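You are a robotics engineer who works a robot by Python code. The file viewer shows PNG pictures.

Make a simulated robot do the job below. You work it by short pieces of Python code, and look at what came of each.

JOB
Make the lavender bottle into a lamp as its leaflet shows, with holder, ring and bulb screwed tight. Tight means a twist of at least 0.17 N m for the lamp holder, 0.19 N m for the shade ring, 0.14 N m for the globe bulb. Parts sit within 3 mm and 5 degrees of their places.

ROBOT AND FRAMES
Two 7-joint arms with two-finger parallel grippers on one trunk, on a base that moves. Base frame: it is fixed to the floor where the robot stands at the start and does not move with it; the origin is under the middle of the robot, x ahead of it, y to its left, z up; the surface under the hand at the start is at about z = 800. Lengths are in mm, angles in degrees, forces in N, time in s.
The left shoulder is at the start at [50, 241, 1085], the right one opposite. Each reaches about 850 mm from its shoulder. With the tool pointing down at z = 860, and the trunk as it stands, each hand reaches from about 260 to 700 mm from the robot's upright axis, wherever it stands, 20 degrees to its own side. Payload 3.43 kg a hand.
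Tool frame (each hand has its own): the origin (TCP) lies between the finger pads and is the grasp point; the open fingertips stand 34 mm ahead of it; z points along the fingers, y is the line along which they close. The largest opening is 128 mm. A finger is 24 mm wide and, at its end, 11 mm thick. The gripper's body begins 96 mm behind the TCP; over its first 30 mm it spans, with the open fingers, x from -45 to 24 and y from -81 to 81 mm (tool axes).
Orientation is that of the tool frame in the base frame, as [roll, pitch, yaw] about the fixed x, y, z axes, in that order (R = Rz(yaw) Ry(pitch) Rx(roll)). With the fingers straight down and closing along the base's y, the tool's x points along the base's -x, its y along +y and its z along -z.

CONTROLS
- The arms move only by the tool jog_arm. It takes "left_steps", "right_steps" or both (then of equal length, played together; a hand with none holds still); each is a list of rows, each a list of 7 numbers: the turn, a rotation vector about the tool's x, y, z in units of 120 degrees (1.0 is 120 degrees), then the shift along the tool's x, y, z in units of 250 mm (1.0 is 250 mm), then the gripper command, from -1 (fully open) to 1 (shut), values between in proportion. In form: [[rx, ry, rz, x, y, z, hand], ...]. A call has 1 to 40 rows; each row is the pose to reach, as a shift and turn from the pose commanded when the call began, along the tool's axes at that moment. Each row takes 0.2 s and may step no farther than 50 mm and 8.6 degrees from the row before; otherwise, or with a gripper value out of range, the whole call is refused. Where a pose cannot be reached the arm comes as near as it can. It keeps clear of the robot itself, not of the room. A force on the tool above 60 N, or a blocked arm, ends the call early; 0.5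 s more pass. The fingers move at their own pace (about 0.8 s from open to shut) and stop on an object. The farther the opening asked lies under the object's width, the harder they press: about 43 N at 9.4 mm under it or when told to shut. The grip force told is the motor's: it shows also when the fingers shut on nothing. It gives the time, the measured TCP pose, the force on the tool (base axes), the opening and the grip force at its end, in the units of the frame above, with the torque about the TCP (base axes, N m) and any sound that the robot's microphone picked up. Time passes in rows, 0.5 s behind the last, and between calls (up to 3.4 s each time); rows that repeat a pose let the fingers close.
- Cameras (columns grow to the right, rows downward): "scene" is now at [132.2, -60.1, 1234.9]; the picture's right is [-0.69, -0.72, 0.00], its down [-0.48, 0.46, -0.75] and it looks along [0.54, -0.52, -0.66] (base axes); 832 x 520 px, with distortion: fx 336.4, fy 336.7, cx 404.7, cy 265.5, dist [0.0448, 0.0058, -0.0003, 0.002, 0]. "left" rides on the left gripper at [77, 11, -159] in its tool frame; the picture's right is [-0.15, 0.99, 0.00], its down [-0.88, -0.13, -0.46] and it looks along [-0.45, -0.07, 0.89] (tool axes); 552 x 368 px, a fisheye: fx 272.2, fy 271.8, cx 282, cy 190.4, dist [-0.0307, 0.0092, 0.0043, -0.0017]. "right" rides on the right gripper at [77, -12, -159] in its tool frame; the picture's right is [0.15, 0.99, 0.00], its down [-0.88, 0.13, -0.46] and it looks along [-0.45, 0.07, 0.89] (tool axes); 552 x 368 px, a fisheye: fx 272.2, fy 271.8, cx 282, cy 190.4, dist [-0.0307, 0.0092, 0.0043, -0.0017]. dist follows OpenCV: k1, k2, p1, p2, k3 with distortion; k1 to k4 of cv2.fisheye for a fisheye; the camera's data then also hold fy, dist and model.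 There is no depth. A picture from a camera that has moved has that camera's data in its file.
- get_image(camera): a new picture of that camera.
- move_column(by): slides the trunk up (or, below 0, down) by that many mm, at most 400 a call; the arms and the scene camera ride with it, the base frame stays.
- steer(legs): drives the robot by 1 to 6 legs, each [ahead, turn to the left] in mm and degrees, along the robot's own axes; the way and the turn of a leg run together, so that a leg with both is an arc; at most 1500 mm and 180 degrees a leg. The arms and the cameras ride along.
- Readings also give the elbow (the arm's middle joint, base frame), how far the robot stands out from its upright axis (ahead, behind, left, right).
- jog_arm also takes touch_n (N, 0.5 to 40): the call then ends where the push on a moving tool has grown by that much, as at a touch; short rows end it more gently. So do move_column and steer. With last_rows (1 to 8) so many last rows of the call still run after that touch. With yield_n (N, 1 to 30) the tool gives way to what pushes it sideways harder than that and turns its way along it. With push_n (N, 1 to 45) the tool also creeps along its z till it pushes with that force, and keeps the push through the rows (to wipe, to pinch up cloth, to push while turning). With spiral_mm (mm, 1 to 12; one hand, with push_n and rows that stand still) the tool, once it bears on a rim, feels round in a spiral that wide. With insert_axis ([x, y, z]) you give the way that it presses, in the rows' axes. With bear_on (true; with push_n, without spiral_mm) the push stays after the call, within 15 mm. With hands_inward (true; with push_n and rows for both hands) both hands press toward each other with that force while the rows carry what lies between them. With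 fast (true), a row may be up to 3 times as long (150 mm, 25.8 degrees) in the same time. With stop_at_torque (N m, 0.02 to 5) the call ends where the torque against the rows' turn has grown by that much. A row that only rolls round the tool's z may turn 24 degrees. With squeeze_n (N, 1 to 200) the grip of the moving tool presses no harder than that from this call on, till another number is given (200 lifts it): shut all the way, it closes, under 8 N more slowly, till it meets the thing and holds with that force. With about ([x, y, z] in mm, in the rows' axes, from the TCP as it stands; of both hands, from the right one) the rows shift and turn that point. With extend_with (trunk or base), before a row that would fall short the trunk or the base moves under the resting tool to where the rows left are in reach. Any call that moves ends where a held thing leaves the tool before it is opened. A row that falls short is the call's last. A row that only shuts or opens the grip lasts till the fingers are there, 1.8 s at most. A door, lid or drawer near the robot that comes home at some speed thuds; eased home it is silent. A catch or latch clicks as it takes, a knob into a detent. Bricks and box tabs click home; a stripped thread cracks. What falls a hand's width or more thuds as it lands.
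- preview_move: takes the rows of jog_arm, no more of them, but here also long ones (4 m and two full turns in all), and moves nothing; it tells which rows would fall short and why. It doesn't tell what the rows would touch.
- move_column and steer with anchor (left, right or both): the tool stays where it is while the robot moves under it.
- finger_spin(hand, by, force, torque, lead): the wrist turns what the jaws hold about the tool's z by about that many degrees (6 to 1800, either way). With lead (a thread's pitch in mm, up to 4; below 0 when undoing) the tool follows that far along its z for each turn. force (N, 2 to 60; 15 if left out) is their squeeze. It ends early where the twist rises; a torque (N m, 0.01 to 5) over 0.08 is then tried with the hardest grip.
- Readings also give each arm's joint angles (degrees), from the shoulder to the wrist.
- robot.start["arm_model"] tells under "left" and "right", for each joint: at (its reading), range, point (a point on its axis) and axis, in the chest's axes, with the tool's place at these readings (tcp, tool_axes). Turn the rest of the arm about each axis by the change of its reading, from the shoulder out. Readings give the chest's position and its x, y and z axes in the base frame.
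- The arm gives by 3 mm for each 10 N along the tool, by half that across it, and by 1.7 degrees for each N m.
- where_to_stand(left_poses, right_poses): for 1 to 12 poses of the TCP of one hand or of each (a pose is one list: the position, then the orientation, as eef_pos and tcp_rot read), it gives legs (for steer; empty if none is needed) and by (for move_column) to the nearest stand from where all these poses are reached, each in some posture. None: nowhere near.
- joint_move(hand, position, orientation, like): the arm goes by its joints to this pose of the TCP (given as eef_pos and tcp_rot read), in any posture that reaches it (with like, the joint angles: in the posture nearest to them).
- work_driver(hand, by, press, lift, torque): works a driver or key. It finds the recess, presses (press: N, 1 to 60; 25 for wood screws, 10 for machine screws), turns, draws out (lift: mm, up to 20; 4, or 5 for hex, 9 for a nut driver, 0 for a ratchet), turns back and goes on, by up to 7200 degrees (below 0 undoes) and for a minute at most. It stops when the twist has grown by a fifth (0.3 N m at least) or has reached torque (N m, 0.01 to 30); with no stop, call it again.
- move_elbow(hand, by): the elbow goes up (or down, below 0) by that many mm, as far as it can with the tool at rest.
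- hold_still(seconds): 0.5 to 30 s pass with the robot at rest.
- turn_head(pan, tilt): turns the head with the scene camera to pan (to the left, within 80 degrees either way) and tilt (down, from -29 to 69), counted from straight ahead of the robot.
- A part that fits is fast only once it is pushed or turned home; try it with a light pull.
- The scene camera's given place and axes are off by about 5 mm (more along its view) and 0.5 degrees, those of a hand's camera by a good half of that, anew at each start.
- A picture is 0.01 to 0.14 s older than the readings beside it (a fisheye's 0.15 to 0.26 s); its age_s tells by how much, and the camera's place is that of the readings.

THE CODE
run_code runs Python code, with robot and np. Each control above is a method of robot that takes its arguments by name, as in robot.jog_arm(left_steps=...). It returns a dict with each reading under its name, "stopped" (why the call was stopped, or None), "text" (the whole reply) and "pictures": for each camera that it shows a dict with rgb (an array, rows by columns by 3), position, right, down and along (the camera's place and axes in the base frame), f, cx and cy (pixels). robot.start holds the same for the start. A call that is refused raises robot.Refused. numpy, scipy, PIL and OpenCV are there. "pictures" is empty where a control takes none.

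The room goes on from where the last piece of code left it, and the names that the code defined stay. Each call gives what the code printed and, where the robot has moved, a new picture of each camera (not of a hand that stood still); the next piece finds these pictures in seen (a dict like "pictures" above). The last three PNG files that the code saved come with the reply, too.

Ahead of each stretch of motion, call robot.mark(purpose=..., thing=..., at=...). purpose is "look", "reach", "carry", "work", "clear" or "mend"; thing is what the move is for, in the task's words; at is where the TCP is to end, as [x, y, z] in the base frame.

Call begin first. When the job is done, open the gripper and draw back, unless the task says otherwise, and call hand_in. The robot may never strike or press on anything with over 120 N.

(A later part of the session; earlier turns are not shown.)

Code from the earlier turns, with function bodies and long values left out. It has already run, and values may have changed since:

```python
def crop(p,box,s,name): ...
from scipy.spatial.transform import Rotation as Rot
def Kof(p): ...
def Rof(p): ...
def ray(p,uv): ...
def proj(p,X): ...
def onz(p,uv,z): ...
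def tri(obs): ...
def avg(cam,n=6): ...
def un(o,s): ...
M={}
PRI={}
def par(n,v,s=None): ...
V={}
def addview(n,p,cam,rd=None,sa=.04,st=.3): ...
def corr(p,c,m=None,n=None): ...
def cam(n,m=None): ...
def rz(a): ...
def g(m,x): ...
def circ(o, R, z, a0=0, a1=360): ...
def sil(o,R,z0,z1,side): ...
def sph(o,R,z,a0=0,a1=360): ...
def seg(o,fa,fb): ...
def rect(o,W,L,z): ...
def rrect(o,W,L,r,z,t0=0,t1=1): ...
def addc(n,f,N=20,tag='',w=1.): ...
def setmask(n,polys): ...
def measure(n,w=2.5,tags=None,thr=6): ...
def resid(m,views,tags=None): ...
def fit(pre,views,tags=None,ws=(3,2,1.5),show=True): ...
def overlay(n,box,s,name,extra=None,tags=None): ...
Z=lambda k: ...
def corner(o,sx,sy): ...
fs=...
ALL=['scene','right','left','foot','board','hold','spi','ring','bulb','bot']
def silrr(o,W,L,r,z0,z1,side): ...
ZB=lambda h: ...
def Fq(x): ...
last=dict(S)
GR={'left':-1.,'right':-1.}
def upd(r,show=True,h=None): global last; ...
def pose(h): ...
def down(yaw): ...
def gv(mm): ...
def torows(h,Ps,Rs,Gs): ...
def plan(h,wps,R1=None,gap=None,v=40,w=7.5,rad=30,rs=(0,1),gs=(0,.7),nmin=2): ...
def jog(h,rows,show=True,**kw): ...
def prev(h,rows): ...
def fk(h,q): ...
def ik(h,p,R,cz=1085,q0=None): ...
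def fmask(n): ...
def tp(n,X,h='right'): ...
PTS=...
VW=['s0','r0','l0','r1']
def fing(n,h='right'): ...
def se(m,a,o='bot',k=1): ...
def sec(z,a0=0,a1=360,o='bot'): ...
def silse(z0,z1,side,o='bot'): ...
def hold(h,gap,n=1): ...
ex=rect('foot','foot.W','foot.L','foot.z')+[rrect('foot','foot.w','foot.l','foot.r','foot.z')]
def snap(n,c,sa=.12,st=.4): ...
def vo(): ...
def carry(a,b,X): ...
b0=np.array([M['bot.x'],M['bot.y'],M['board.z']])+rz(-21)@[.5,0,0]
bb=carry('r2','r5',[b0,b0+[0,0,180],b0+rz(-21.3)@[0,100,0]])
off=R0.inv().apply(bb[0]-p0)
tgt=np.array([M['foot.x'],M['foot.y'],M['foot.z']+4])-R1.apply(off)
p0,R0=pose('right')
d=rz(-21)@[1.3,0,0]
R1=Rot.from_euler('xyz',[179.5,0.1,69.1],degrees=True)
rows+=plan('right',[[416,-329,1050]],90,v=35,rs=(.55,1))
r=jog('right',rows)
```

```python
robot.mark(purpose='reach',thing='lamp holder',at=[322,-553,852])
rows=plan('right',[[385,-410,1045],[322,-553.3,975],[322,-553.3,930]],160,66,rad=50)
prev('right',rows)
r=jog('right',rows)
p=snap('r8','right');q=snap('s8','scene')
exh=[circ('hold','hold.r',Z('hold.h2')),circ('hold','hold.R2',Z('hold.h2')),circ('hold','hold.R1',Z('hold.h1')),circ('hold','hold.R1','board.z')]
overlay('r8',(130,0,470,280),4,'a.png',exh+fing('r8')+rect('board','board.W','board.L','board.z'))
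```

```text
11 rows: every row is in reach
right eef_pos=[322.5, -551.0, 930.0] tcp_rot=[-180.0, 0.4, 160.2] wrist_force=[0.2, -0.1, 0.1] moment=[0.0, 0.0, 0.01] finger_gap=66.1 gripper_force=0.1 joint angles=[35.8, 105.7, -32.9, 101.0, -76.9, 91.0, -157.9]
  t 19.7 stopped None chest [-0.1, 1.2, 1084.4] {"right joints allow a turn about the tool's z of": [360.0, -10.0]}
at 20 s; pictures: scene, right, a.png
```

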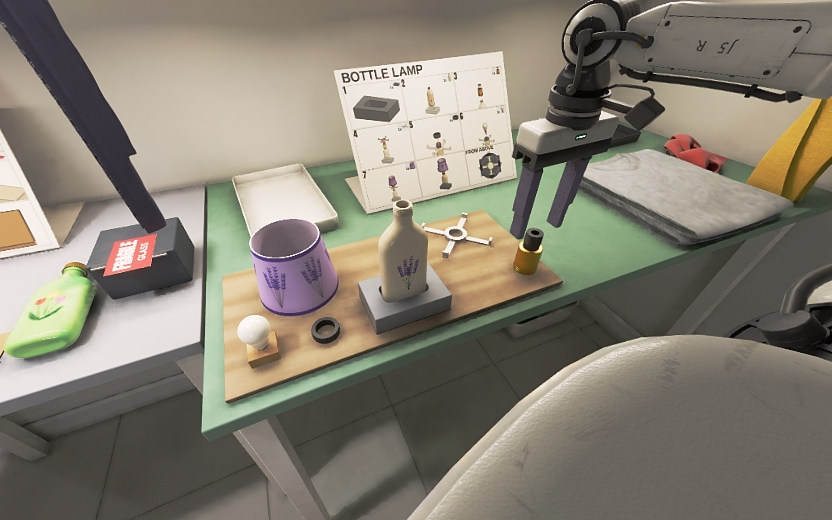

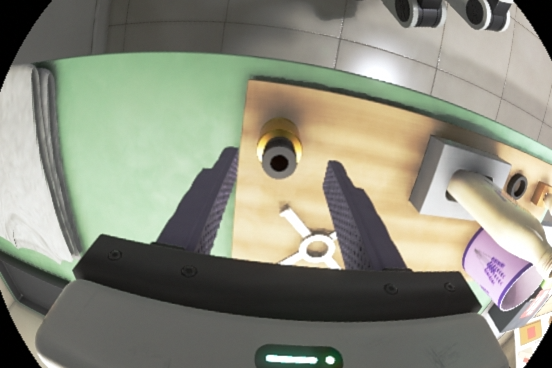

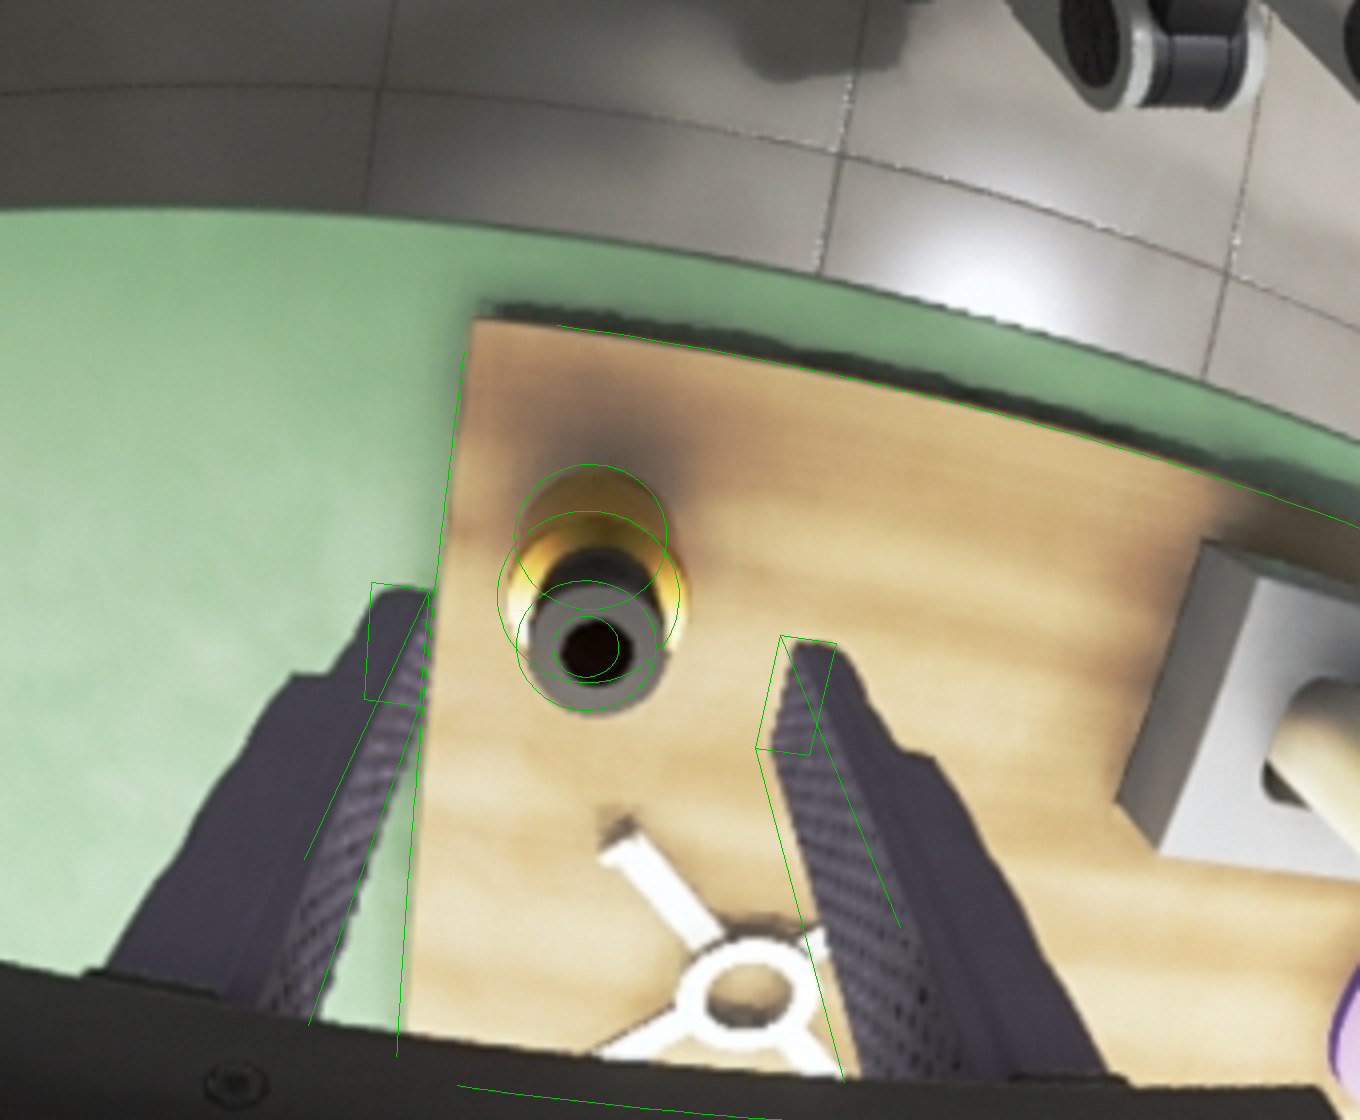

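```python
def fseg(sx,y0,y1): return seg('foot',lambda m:(sx*m['foot.W']/2,y0,m['foot.z']),lambda m:(sx*m['foot.W']/2,y1,m['foot.z']))
def bseg(sx,y0,y1): return seg('board',lambda m:(sx*m['board.W']/2,y0,m['board.z']),lambda m:(sx*m['board.W']/2,y1,m['board.z']))
RF=rect('foot','foot.W','foot.L','foot.z');RB=rect('board','board.W','board.L','board.z')
def add_ring(n): addc(n,circ('ring','ring.Ro',Z('ring.h'),100,260),10,'ring');addc(n,circ('ring','ring.Ro','board.z',-80,80),10,'ring');addc(n,circ('ring','ring.Ri',Z('ring.h'),-70,70),8,'ring')
def add_sh(n): addc(n,circ('sh','sh.Rb','board.z',-60,60),24,'sh');addc(n,circ('sh',lambda m:m['sh.Rt']-2,Z('sh.h'),-70,70),24,'sh')
par('mo.x',416.5);par('mo.y',-330.5);par('mo.dz',13,1)
MZ=lambda m:m['board.z']+m['bot.h']+m['mo.dz']
n='r7';addc(n,RF[2],14,'foot');addc(n,[fseg(1,-20,65),fseg(-1,10,65)],12,'foot');add_ring(n);add_sh(n);addc(n,circ('spi','spi.Ri',Z('spi.h')),16,'spi');addc(n,[bseg(1,-250,60),bseg(-1,80,200)],16,'board')
par('mo.ri',9);par('mo.Ro',13)
addc(n,circ('mo','mo.ri',MZ,-100,100),16,'mo');addc(n,circ('mo','mo.Ro',MZ,130,250),10,'mo')
n='s7';addc(n,[RF[0],RF[2],RF[3]],14,'foot');add_ring(n);add_sh(n);addc(n,circ('spi','spi.Ri',Z('spi.h')),16,'spi');addc(n,[RB[0],RB[2],RB[3]],25,'board')
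addc(n,circ('hold','hold.r',Z('hold.h2')),10,'hold'); addc(n,circ('hold','hold.R2',Z('hold.h2'),90,270),10,'hold');addc(n,circ('mo','mo.ri',MZ),16,'mo')
n='r8';addc(n,circ('hold','hold.r',Z('hold.h2')),20,'hold');addc(n,circ('hold','hold.R2',Z('hold.h2'),80,280),20,'hold');addc(n,circ('hold','hold.R2',Z('hold.h1'),-70,70),12,'hold')
addc(n,circ('spi','spi.Ri',Z('spi.h')),16,'spi');addc(n,[RB[0],bseg(-1,-282,-60)],20,'board');addc(n,[RF[0],fseg(1,-65,0),fseg(-1,-65,65)],14,'foot')
c4=un((130,0),4);PTS+=[('r8',fs['holder'],c4(597,653),.7,'pt'),('r8',fs['B'],c4(1160,853),1,'pt'),('r8',fs['bFR'],c4(472,318),1,'pt')]
# finger edges, mirror images about the tool axis
par('fin.dy',.5,2);par('fin.dx',12,1);par('fin.z',34,.7);par('fin.c',0,.5)
def fedge(n,s,kind,h='right'):
    gp=V[n]['rd'][h+'_finger_gap']/2; p=V[n]['p']
    def f(m,cp,t):
        if kind=='in': X=np.c_[-9+18*t,np.full(len(t),m['fin.c']+s*(gp+m['fin.dy'])),np.full(len(t),m['fin.z'])]
        else: X=np.c_[np.full(len(t),m['fin.dx']),m['fin.c']+s*(gp+3+4*t),np.full(len(t),m['fin.z'])]
        W=tp(n,X,h);A=corr(p,h,m);B=cam(n,m)
        return B['position']+(W-A['position'])@Rof(A)@Rof(B).T
    return f
VW+=['r7','s7','r8'];ALL+=['mo','fin']
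fit(ALL+VW,VW,ws=(3,2,1.5));vo()
for n in ['r1','r2','r7','r8']:
    addc(n,[fedge(n,s,'in') for s in (1,-1)],6,'fin');addc(n,[fedge(n,s,'tip') for s in (1,-1)],3,'fin')
PRI['fin.c']=(0,5);fit(['fin'],['r1','r2','r7','r8'],['fin'],ws=(4,2))
PRI['fin.c']=(0,.3)
fit(ALL+VW,VW,ws=(2,1.5));vo()
overlay('r8',(180,60,552,300),4,'a.png',fing('r8'));overlay('r7',(180,0,480,280),5,'b.png',fing('r7'))
```

```text
cost 118.0 n 2235 | scene.r0=0.06±0.13, scene.t0=4.06±1.57, scene.r1=-0.49±0.15, scene.t1=-0.74±1.96, scene.r2=0.25±0.13, scene.t2=4.56±1.71, right.r0=0.19±0.09, right.t0=0.10±0.75, right.r1=0.14±0.10, right.t1=-1.71±1.21, right.r2=0.42±0.13, right.t2=0.72±1.85, left.r0=0.03±0.17, left.t0=3.66±1.58, left.r1=0.29±0.16, left.t1=2.42±1.83, left.r2=-0.08±0.16, left.t2=-1.89±2.01, foot.x=416.81±0.59, foot.y=-330.23±0.61, foot.a=-20.83±0.18, foot.W=89.28±0.28, foot.L=129.61±0.37, foot.z=838.26±2.30, foot.w=41.84±0.30, foot.l=78.13±0.44, foot.r=11.79±0.73, board.x=477.82±0.59, board.y=-352.99±0.62, board.a=-20.74±0.14, board.W=260.94±0.73, board.L=563.74±1.45, board.z=804.42±2.39, hold.x=322.40±0.57, hold.y=-552.28±0.56, hold.R1=20.34±0.28, hold.h1=51.60±0.75, hold.R2=13.77±0.16, hold.h2=81.51±0.59, hold.r=6.95±0.15, spi.x=474.90±0.60, spi.y=-535.45±0.59, spi.Ro=23.00±50.00, spi.Ri=14.03±0.21, spi.h=11.34±0.57, ring.x=455.38±0.84, ring.y=-199.41±0.86, ring.Ro=21.02±0.18, ring.Ri=14.95±0.22, ring.h=12.71±0.55, bulb.x=488.59±1.47, bulb.y=-114.37±1.10, bulb.z=858.20±2.74, bulb.R=20.46±0.30, bot.x=548.23±0.62, bot.y=-379.57±0.61, bot.h=181.00±0.74, sh.x=573.04±0.86, sh.y=-222.36±0.84, sh.Rb=67.45±0.26, sh.Rt=53.33±0.25, sh.h=109.82±0.55, bot.a=-22.15±1.24, bot.w=38.93±0.90, bot.l=73.50±0.88, bot.r=12.00±2.00, bot.ri=7.40±0.23, bot.Ro=14.36±0.34, bot.n=2.32±0.19, bot.hs=121.11±5.11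, mo.x=415.72±0.68, mo.y=-330.40±0.82, mo.dz=12.10±0.68, mo.ri=8.50±0.29, mo.Ro=13.42±0.45, fin.dy=0.50±2.00, fin.dx=12.00±1.00, fin.z=34.00±0.70, fin.c=0.00±0.50
s0 [ 0.   -0.01  0.02 -0.02  0.03  0.05]
r0 [-0.06  0.1  -0.14  0.14  0.13 -0.07]
l0 [ 0.    0.05 -0.01  0.07  0.04 -0.03]
r1 [ 0.14  0.02 -0.33 -0.24 -0.13  0.26]
r2 [-0.02 -0.06 -0.01  0.01 -0.23 -0.21]
r5 [-0.11  0.09  0.2   0.14  0.41 -0.12]
r7 [ 0.04 -0.04  0.18  0.17 -0.06  0.17]
s7 [ 0.   -0.02 -0.    0.05 -0.03 -0.02]
r8 [ 0.05 -0.1   0.15 -0.23 -0.14 -0.01]
Traceback (most recent call last):
  File "code18", line 31, in <module>
    PRI['fin.c']=(0,5);fit(['fin'],['r1','r2','r7','r8'],['fin'],ws=(4,2))
                       ~~~^^^^^^^^^^^^^^^^^^^^^^^^^^^^^^^^^^^^^^^^^^^^^^^^
  File "code5", line 98, in fit
    r=least_squares(F,x0,jac=J,max_nfev=15); M.update(zip(names,map(float,r.x)))
  File "code5", line 94, in F
    return np.r_[resid(m,views,tags),[(m[k]-PRI[k][0])/PRI[k][1] for k in names]]
                 ~~~~~^^^^^^^^^^^^^^
  File "code5", line 86, in resid
    return np.concatenate(out)
           ~~~~~~~~~~~~~~^^^^^
ValueError: need at least one array to concatenate
at 20 s; pictures: none, as the robot has not moved
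```

```python
_measure=measure
def measure(n,w=2.5,tags=None,thr=6):
    _measure(n,w,tags,thr)
    if not tags or 'fin' in tags:
        mk=V[n]['mask'];V[n]['mask']=None;_measure(n,w,['fin'],thr);V[n]['mask']=mk
for v in VW:
    if V[v]['cam']!='scene': PRI[f'{v}.r2']=(0,.22);PRI[f'{v}.r1']=(0,.17)
PRI['fin.c']=(0,5);fit(['fin'],['r1','r2','r7','r8'],['fin'],ws=(4,2))
PRI['fin.c']=(0,.3)
fit(ALL+VW,VW,ws=(2,1.5));vo()
overlay('r8',(180,60,552,300),4,'a.png',fing('r8'));overlay('r7',(180,0,480,280),5,'b.png',fing('r7'))
```

```text
cost 6.4 n 70 | fin.dy=0.66±0.18, fin.dx=12.22±0.32, fin.z=34.02±0.68, fin.c=1.44±0.13
cost 118.2 n 2298 | scene.r0=0.05±0.13, scene.t0=5.47±1.39, scene.r1=-0.57±0.14, scene.t1=-0.55±1.63, scene.r2=0.17±0.12, scene.t2=4.75±1.72, right.r0=0.20±0.09, right.t0=-1.11±0.50, right.r1=0.17±0.10, right.t1=-1.88±0.89, right.r2=0.30±0.13, right.t2=0.99±1.63, left.r0=0.06±0.17, left.t0=2.78±1.52, left.r1=0.29±0.18, left.t1=1.41±1.69, left.r2=-0.13±0.19, left.t2=-1.96±1.94, foot.x=415.98±0.45, foot.y=-330.44±0.57, foot.a=-20.67±0.16, foot.W=89.17±0.27, foot.L=129.54±0.36, foot.z=838.27±1.81, foot.w=41.81±0.30, foot.l=78.08±0.44, foot.r=11.71±0.73, board.x=477.06±0.48, board.y=-353.10±0.60, board.a=-20.63±0.12, board.W=260.74±0.72, board.L=563.32±1.40, board.z=804.35±1.88, hold.x=322.19±0.54, hold.y=-552.75±0.54, hold.R1=20.37±0.27, hold.h1=51.43±0.75, hold.R2=13.76±0.16, hold.h2=81.32±0.59, hold.r=6.96±0.15, spi.x=474.50±0.59, spi.y=-535.47±0.63, spi.Ro=23.00±50.00, spi.Ri=13.98±0.20, spi.h=11.23±0.57, ring.x=454.21±0.65, ring.y=-199.65±0.79, ring.Ro=20.93±0.18, ring.Ri=14.91±0.22, ring.h=12.97±0.54, bulb.x=487.35±1.34, bulb.y=-114.65±1.01, bulb.z=858.11±2.34, bulb.R=20.45±0.30, bot.x=547.41±0.50, bot.y=-379.34±0.58, bot.h=180.91±0.74, sh.x=571.75±0.68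, sh.y=-222.33±0.76, sh.Rb=67.19±0.26, sh.Rt=53.12±0.24, sh.h=109.90±0.55, bot.a=-21.97±1.23, bot.w=38.95±0.89, bot.l=73.40±0.88, bot.r=12.00±2.00, bot.ri=7.37±0.23, bot.Ro=14.27±0.33, bot.n=2.32±0.18, bot.hs=120.95±5.09, mo.x=414.58±0.53, mo.y=-330.47±0.78, mo.dz=12.28±0.67, mo.ri=8.48±0.29, mo.Ro=13.37±0.45, fin.dy=0.59±0.35, fin.dx=12.25±0.73, fin.z=33.95±0.69, fin.c=0.24±0.27
s0 [-0.   -0.01  0.01 -0.02  0.04  0.06]
r0 [-0.01  0.2  -0.15  0.19  0.03 -0.18]
l0 [ 0.01  0.09 -0.07  0.05  0.03 -0.03]
r1 [ 0.15  0.07 -0.43 -0.08 -0.11  0.31]
r2 [-0.03 -0.02 -0.04  0.15 -0.2  -0.32]
r5 [-0.18  0.13  0.36  0.03  0.47  0.01]
r7 [ 0.03 -0.05  0.34  0.14 -0.06  0.22]
s7 [ 0.   -0.02 -0.    0.06 -0.04 -0.03]
r8 [ 0.07  0.01  0.19 -0.02 -0.14 -0.02]
at 20 s; pictures: a.png, b.png
```

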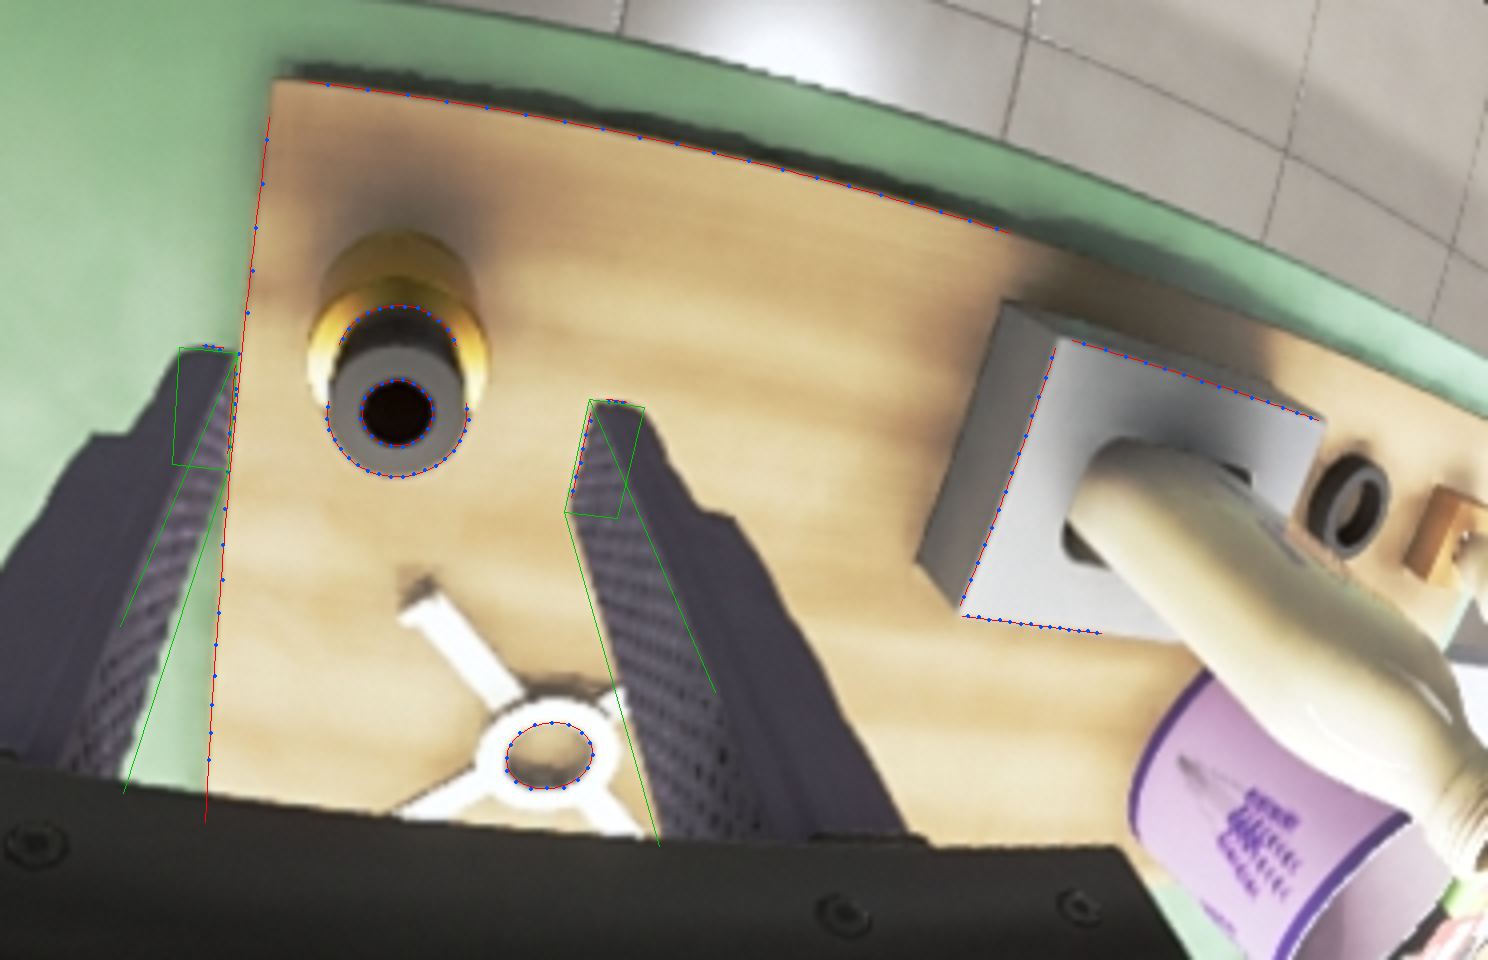

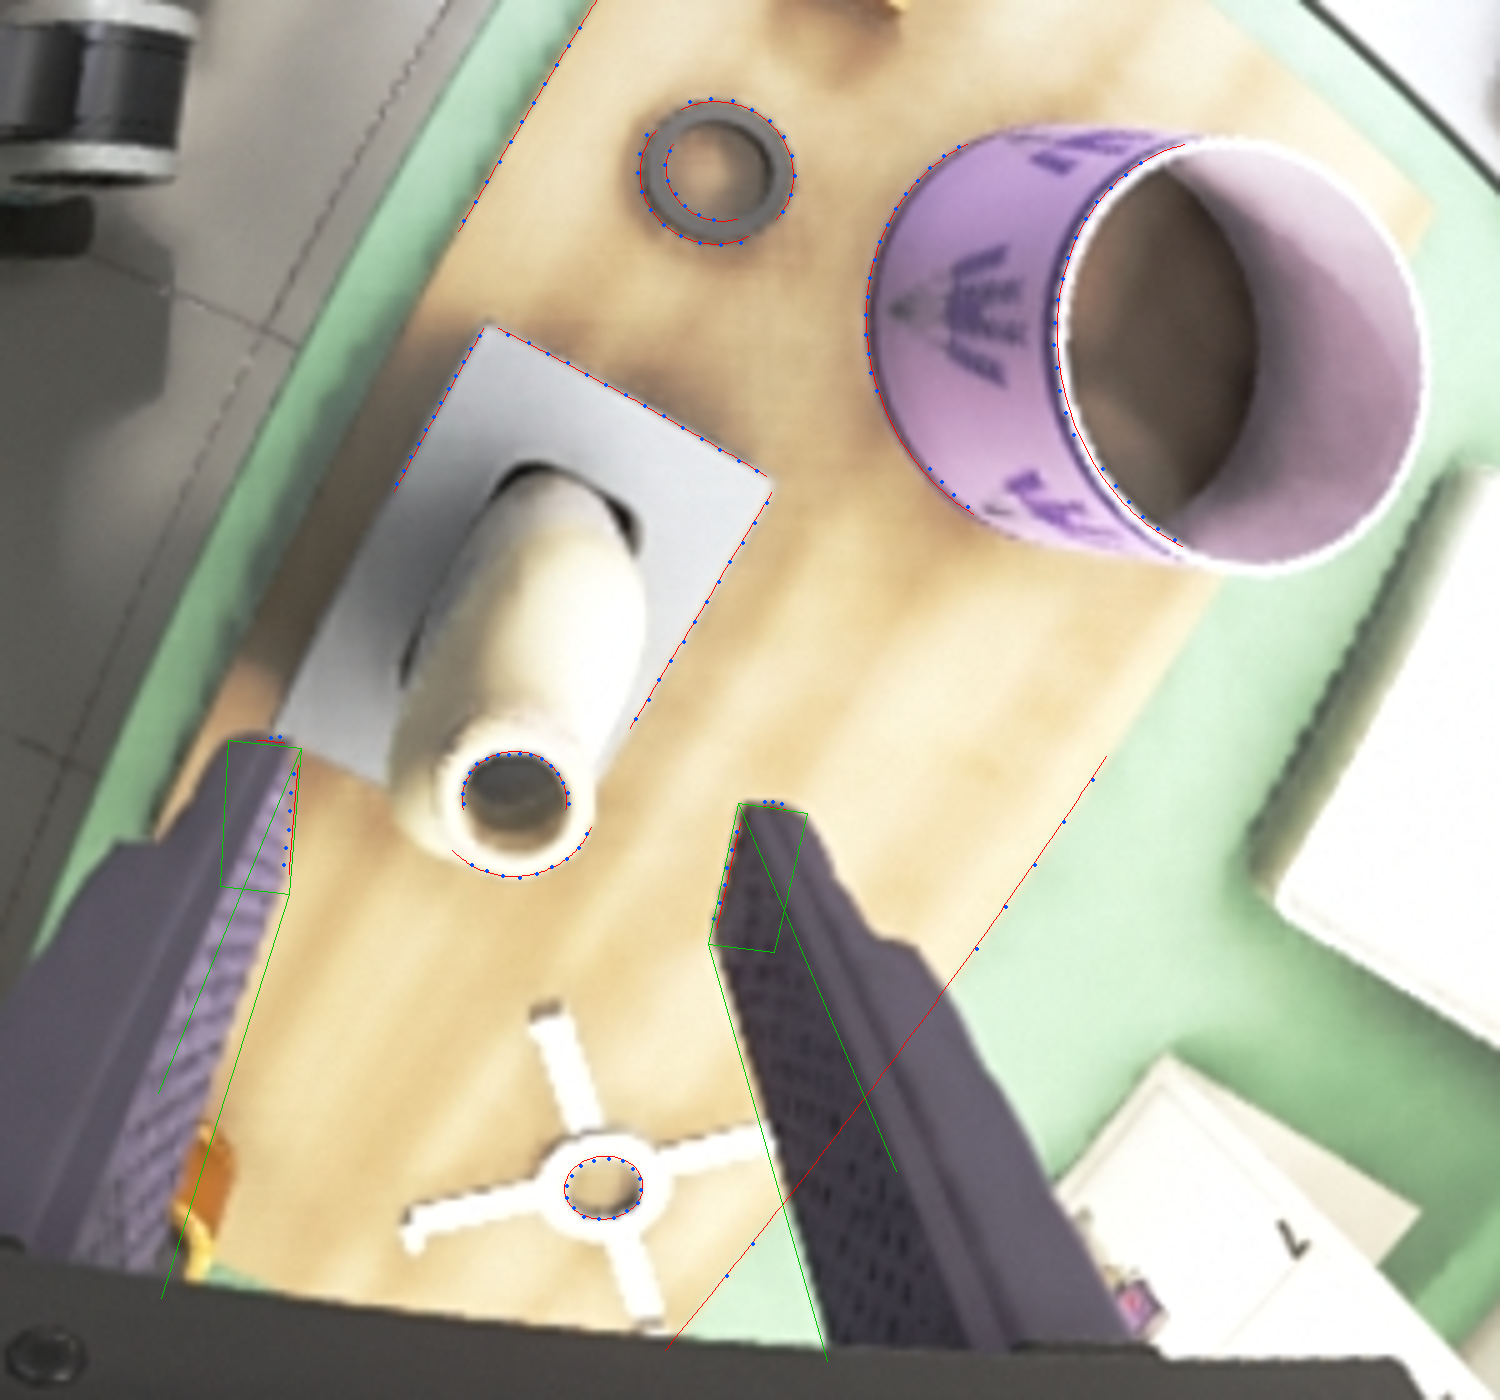

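```python
def truepose(n):
    v=V[n];h=v['cam'];A=corr(v['p'],h);B=cam(n);D=Rof(B)@Rof(A).T
    return B['position']+D@(np.array(v['rd'][h+'_eef_pos'])-A['position']),Rot.from_matrix(D)*Rot.from_euler('xyz',v['rd'][h+'_tcp_rot'],degrees=True)
def intool(n,X):
    p,R=truepose(n);return R.inv().apply(np.array(X)-p)
r=jog('right',plan('right',[[322.2,-552.7,900],[322.2,-552.7,853]],160,58,v=25,rs=(0,.4)))
n='r9';snap(n,'right')
addc(n,circ('hold','hold.r',Z('hold.h2')),20,'hold');addc(n,circ('hold','hold.R2',Z('hold.h2'),80,280),20,'hold');addc(n,circ('hold','hold.R2',Z('hold.h1'),-70,70),12,'hold')
addc(n,[RB[0],bseg(-1,-282,-60)],20,'board');addc(n,[RF[0],fseg(1,-65,-10),fseg(-1,-65,45)],14,'foot')
VW.append(n);fit(ALL+VW,VW,ws=(3,1.5),show=False);vo()
print({k:round(M[k],2) for k in M if k.split('.')[0] in('right','hold','board','mo','foot')})
print(intool(n,[[M['hold.x'],M['hold.y'],M['board.z']+z] for z in (0,30,81)]),truepose(n)[0],truepose(n)[1].as_euler('xyz',degrees=True))
overlay(n,(180,60,552,300),4,'a.png',fing(n)+exh)
```

```text
right eef_pos=[322.4, -552.1, 854.7] tcp_rot=[-179.9, -0.3, 159.7] wrist_force=[0.4, 0.2, -0.2] moment=[0.01, -0.01, -0.01] finger_gap=59.1 gripper_force=0.0 joint angles=[32.9, 104.3, -42.7, 102.2, -80.1, 79.1, -157.3]
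  t 21.2 stopped None chest [-0.1, 1.1, 1084.4] {"right joints allow a turn about the tool's z of": [360.0, -10.0]}
s0 [-0.   -0.01  0.01 -0.02  0.02  0.07]
r0 [ 0.02  0.18 -0.11  0.13  0.02 -0.28]
l0 [ 0.02  0.09 -0.08  0.02  0.04 -0.02]
r1 [ 0.14  0.08 -0.39 -0.12 -0.09  0.3 ]
r2 [-0.05 -0.07 -0.05  0.08 -0.1  -0.48]
r5 [-0.2   0.2   0.42  0.08  0.57 -0.03]
r7 [ 0.01 -0.01  0.36  0.18 -0.01  0.19]
s7 [ 0.   -0.02 -0.    0.06 -0.03 -0.03]
r8 [ 0.06  0.05  0.23 -0.21  0.1  -0.48]
r9 [ 0.02 -0.01 -0.07  0.42 -0.39  0.83]
{'right.r0': 0.17, 'right.t0': -0.77, 'right.r1': 0.09, 'right.t1': -1.55, 'right.r2': 0.22, 'right.t2': 2.08, 'foot.x': 416.1, 'foot.y': -331.3, 'foot.a': -20.66, 'foot.W': 88.79, 'foot.L': 129.06, 'foot.z': 839.13, 'foot.w': 41.64, 'foot.l': 77.79, 'foot.r': 11.63, 'board.x': 476.73, 'board.y': -353.83, 'board.a': -20.61, 'board.W': 259.58, 'board.L': 561.44, 'board.z': 805.39, 'hold.x': 322.66, 'hold.y': -552.91, 'hold.R1': 20.28, 'hold.h1': 51.31, 'hold.R2': 13.77, 'hold.h2': 81.38, 'hold.r': 7.04, 'mo.x': 414.91, 'mo.y': -331.18, 'mo.dz': 12.33, 'mo.ri': 8.55, 'mo.Ro': 13.21}
[[ -0.88  -0.92  48.36]
 [ -0.71  -0.99  18.36]
 [ -0.43  -1.12 -32.64]] [ 322.45 -551.73  853.75] [-179.85   -0.31  159.75]
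at 21 s; pictures: scene, right, a.png
```

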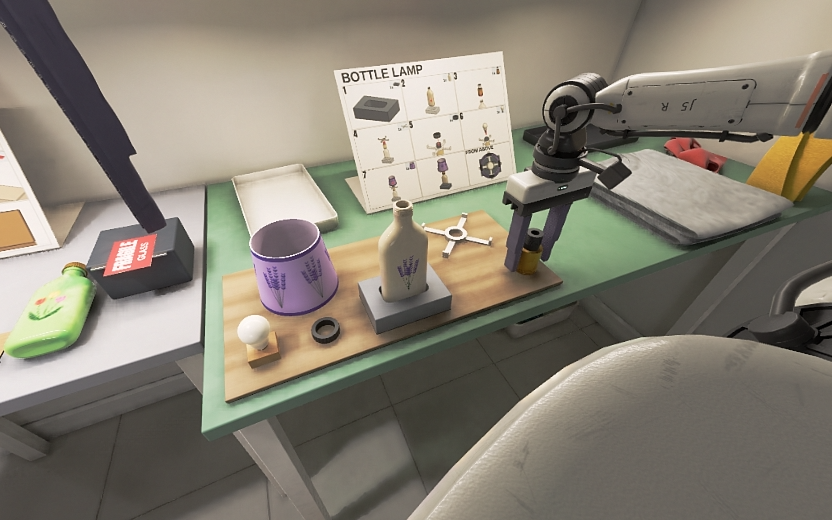

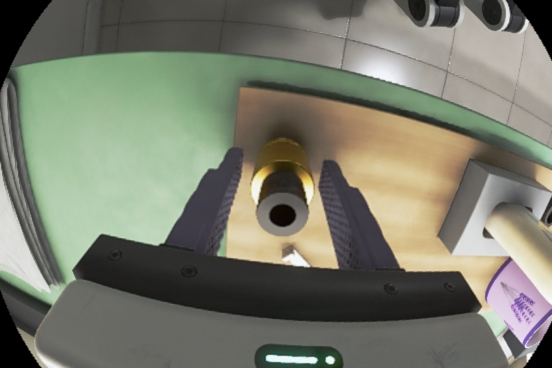

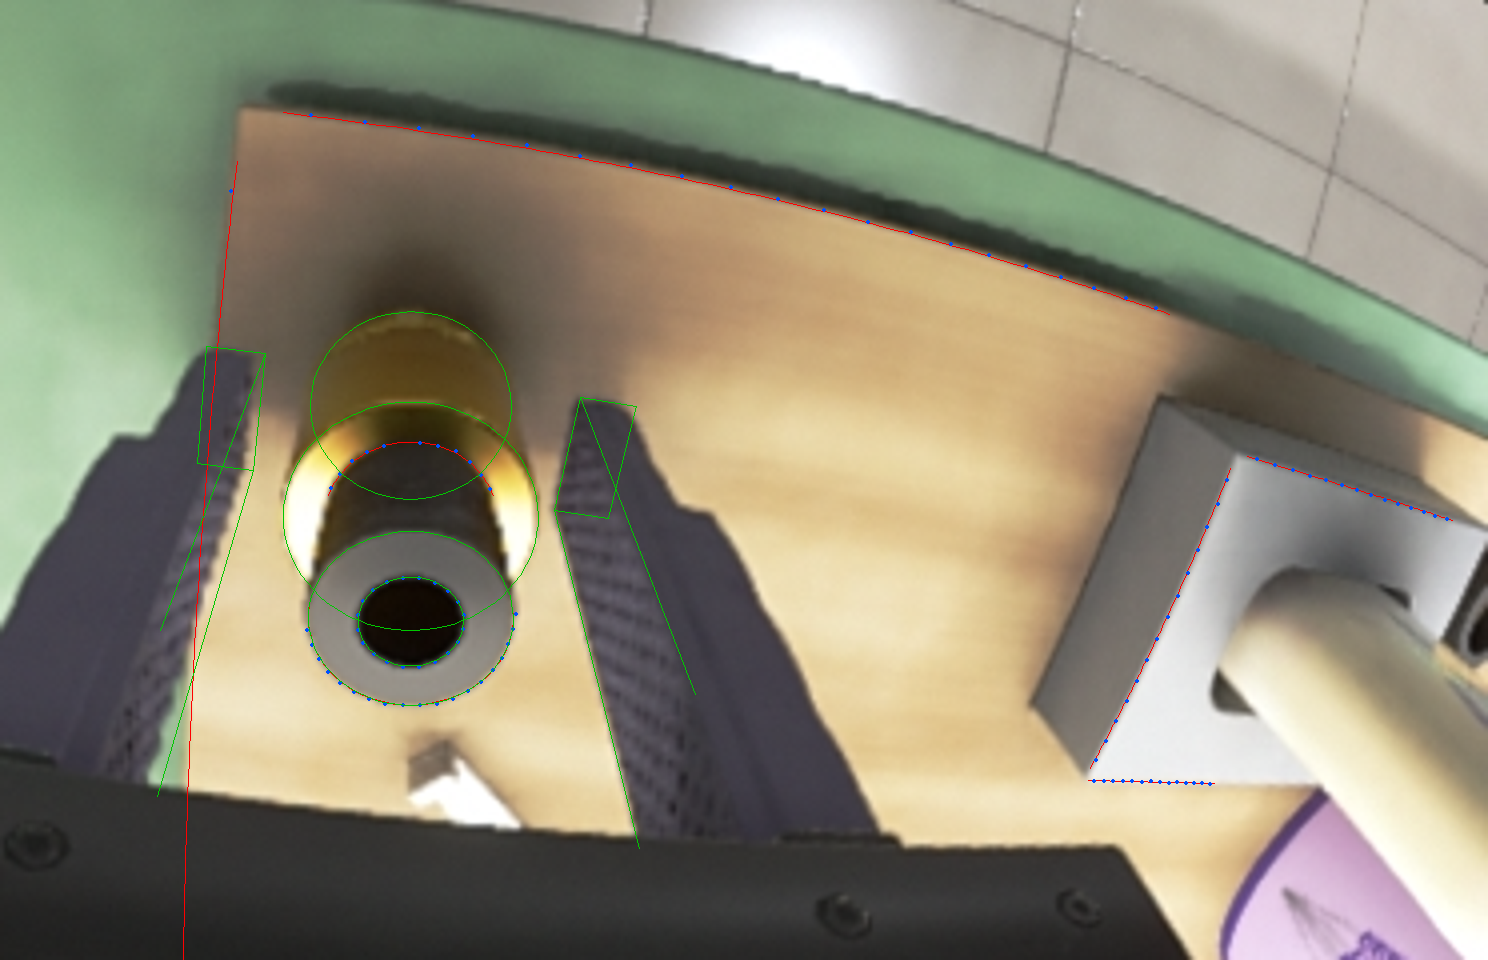

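```python
r=jog('right',[[0,0,0,-.7/250,-.7/250,0,gv(46)],[0,0,0,-.7/250,-.7/250,0,1]],squeeze_n=25)
snap('r10','right')
robot.mark(purpose='carry',thing='lamp holder',at=[415,-331,1040])
rows=plan('right',[[322.6,-552.8,930],[345,-500,1075],[415,-331.2,1090],[415,-331.2,1078]],185,v=40,rad=45,rs=(.45,1))
prev('right',rows)
if 36<last['right_finger_gap']<43: r=jog('right',rows)
n='r11';snap(n,'right');snap('s11','scene')
exm=[circ('mo','mo.ri',MZ),circ('mo','mo.Ro',MZ)]
overlay('r10',(200,100,360,270),6,'c.png',fing('r10')+exh)
overlay(n,(130,40,470,280),4,'a.png',fing(n)+exm+ex);overlay('s11',(330,100,480,345),5,'b.png',ex+exm+fing('s11'))
```

```text
right eef_pos=[324.1, -553.4, 854.0] tcp_rot=[-179.9, -0.3, 159.7] wrist_force=[0.9, 0.0, 0.6] moment=[0.01, 0.0, -0.01] finger_gap=40.6 gripper_force=23.5 joint angles=[32.8, 104.1, -42.6, 102.0, -80.2, 79.1, -157.3]
  t 22.3 stopped None chest [-0.1, 1.1, 1084.4] {"right joints allow a turn about the tool's z of": [360.0, -10.0]}
12 rows: every row is in reach
right eef_pos=[415.5, -331.7, 1076.8] tcp_rot=[-180.0, 0.0, -175.0] wrist_force=[-0.4, -0.5, -0.3] moment=[0.02, -0.01, 0.01] finger_gap=40.4 gripper_force=22.6 joint angles=[-20.7, 133.3, 35.9, 95.3, -49.5, 93.0, -157.1]
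  t 25.2 stopped None chest [-0.2, 1.1, 1084.0] {"right joints allow a turn about the tool's z of": [340.0, -20.0]}
at 25 s; pictures: scene, right, c.png, a.png, b.png
```

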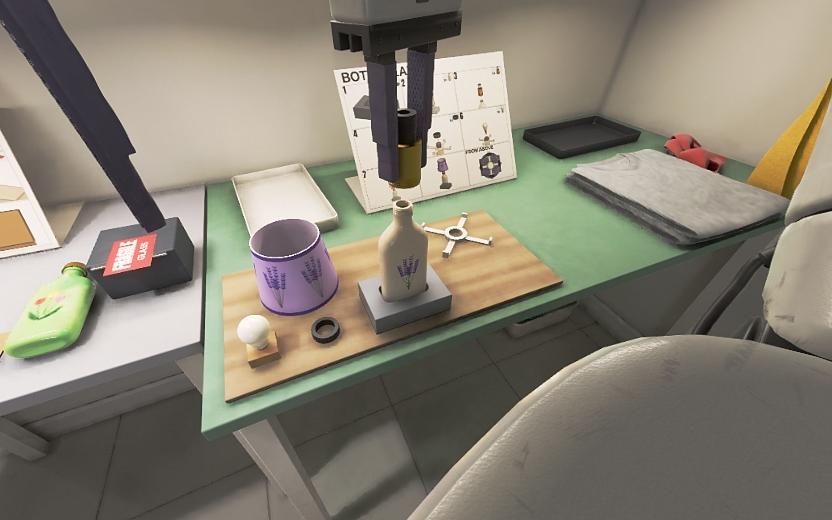

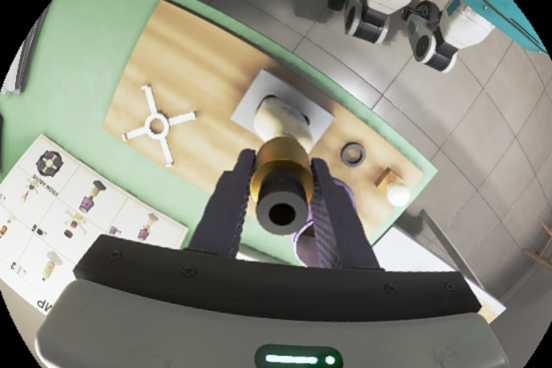

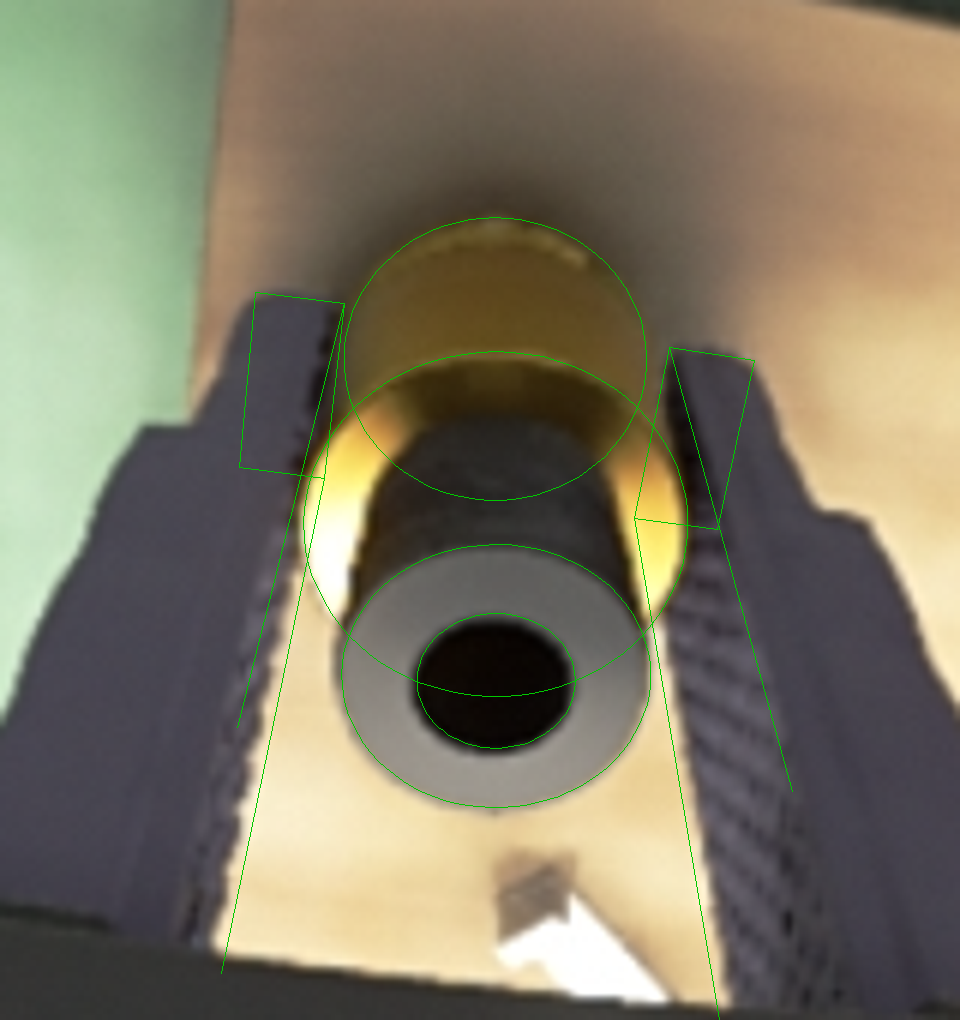

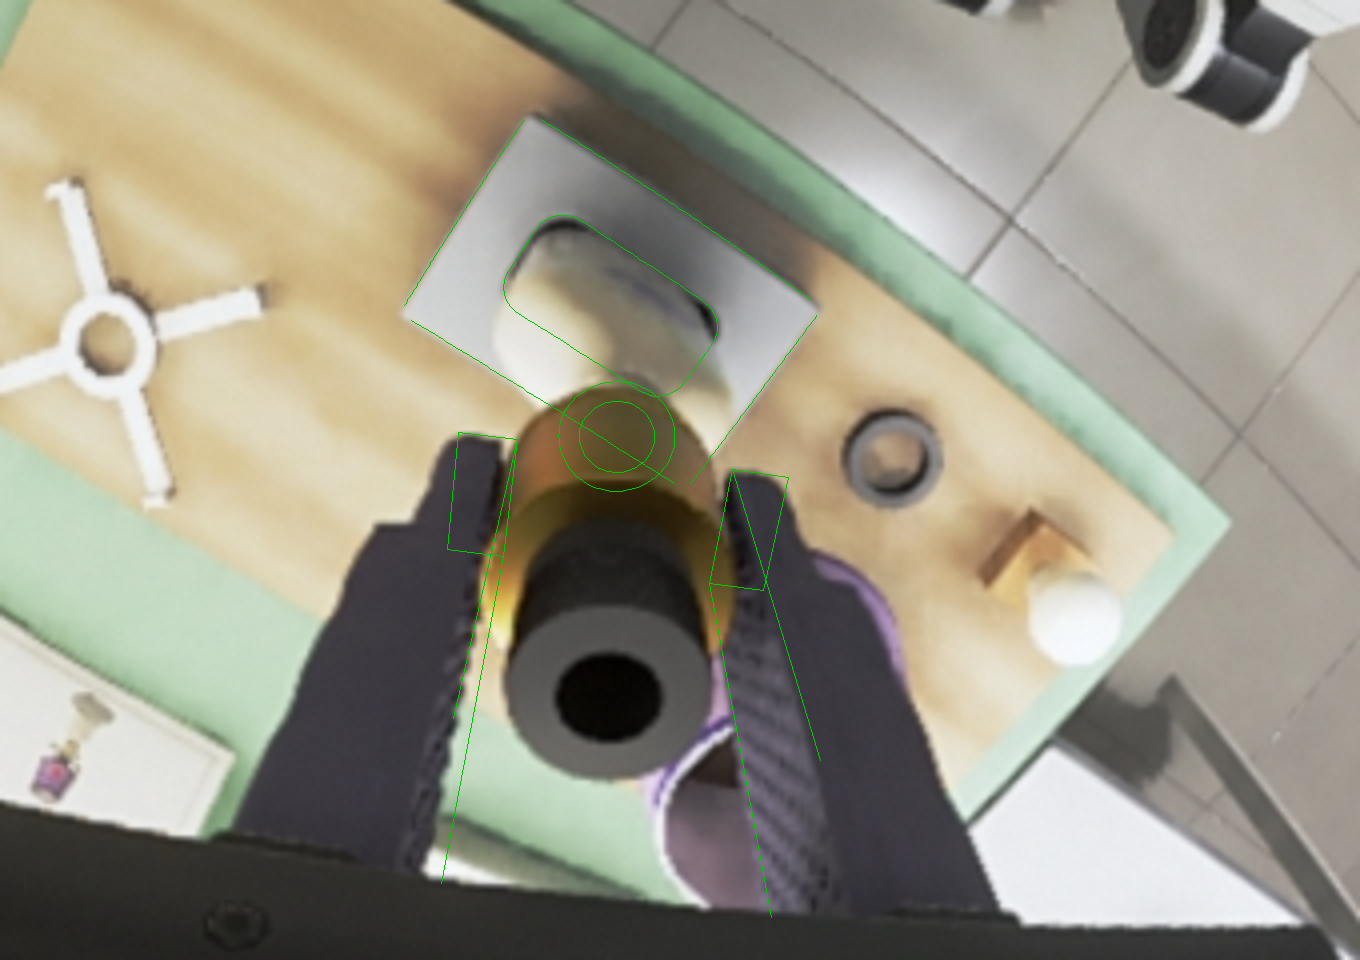

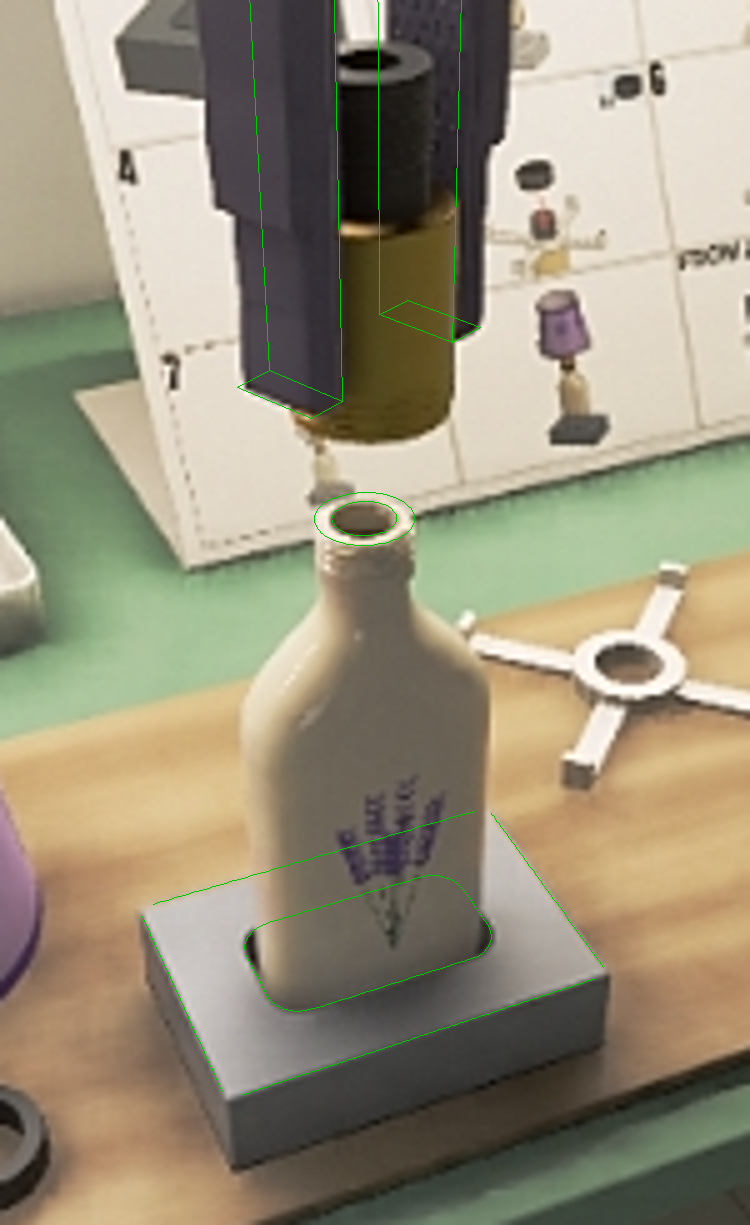

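```python
par('hh.x',415.7);par('hh.y',-331.7);par('hh.z',1028,1.5)
HZ=lambda k:(lambda m:m['hh.z']+g(m,k))
n='r11';addc(n,[RF[0],RF[3],fseg(1,-65,-30)],14,'foot');add_ring(n);addc(n,circ('spi','spi.Ri',Z('spi.h')),16,'spi');addc(n,[RB[0],RB[3],bseg(1,-280,-60)],20,'board');addc(n,sph('bulb','bulb.R','bulb.z',-110,110),20,'bulb')
addc(n,circ('hh','hold.r',HZ('hold.h2')),20,'hh');addc(n,circ('hh','hold.R2',HZ('hold.h2')),24,'hh');addc(n,circ('hh','hold.R1',HZ(.7),-60,60),12,'hh')
def add_scene(n):
    addc(n,[RF[0],RF[2],RF[3]],14,'foot');addc(n,[RB[0],RB[2],RB[3]],25,'board')
n='s11';add_scene(n);add_ring(n);add_sh(n);addc(n,circ('mo','mo.ri',MZ),16,'mo');addc(n,circ('spi','spi.Ri',Z('spi.h')),16,'spi')
addc(n,circ('hh','hold.r',HZ('hold.h2'),-50,230),12,'hh');addc(n,circ('hh','hold.R1',HZ(.7),-40,80),12,'hh');addc(n,sil('hh','hold.R1',HZ(3),HZ(48),1),12,'hh')
VW+=['r11','s11'];ALL.append('hh');fit(ALL+VW,VW,ws=(3,1.5),show=False);vo()
def pm(*o): print({k:round(M[k],2) for k in M if k.split('.')[0] in o})
pm('right','hh','mo','board','foot')
print(intool('r11',[[M['hh.x'],M['hh.y'],M['hh.z']+z] for z in (0,30,81)]),truepose('r11')[0],truepose('r11')[1].as_euler('xyz',degrees=True),MZ(M))
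overlay('r11',(100,0,470,280),4,'a.png');overlay('s11',(350,90,460,240),8,'b.png')
```

```text
s0 [-0.   -0.01  0.01 -0.02  0.04  0.09]
r0 [-0.02  0.19 -0.13  0.12  0.06 -0.19]
l0 [ 0.01  0.1  -0.07  0.02  0.03 -0.  ]
r1 [ 0.13  0.1  -0.4  -0.1  -0.08  0.35]
r2 [-0.06 -0.04 -0.05  0.07 -0.09 -0.43]
r5 [-0.2   0.21  0.41  0.09  0.55 -0.04]
r7 [-0.    0.01  0.35  0.23 -0.06  0.21]
s7 [ 0.   -0.01 -0.    0.04 -0.   -0.02]
r8 [ 0.05  0.07  0.22 -0.23  0.12 -0.4 ]
r9 [ 0.02 -0.02 -0.07  0.44 -0.39  0.82]
r11 [ 0.07 -0.02  0.03  0.06 -0.04 -0.26]
s11 [-0.   -0.01  0.    0.01 -0.05 -0.03]
{'right.r0': 0.2, 'right.t0': -0.47, 'right.r1': 0.05, 'right.t1': -1.92, 'right.r2': 0.26, 'right.t2': 2.81, 'foot.x': 416.29, 'foot.y': -331.21, 'foot.a': -20.7, 'foot.W': 88.79, 'foot.L': 129.12, 'foot.z': 838.15, 'foot.w': 41.65, 'foot.l': 77.83, 'foot.r': 11.65, 'board.x': 477.0, 'board.y': -353.69, 'board.a': -20.64, 'board.W': 259.72, 'board.L': 561.45, 'board.z': 804.34, 'mo.x': 415.2, 'mo.y': -331.05, 'mo.dz': 12.15, 'mo.ri': 8.55, 'mo.Ro': 13.28, 'hh.x': 414.35, 'hh.y': -333.42, 'hh.z': 1028.64}
[[  0.88  -1.53  48.27]
 [  0.92  -1.54  18.27]
 [  0.98  -1.56 -32.73]] [ 415.16 -331.8  1076.91] [-179.98   -0.07 -175.03] 996.6503883708303
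at 25 s; pictures: a.png, b.png
```

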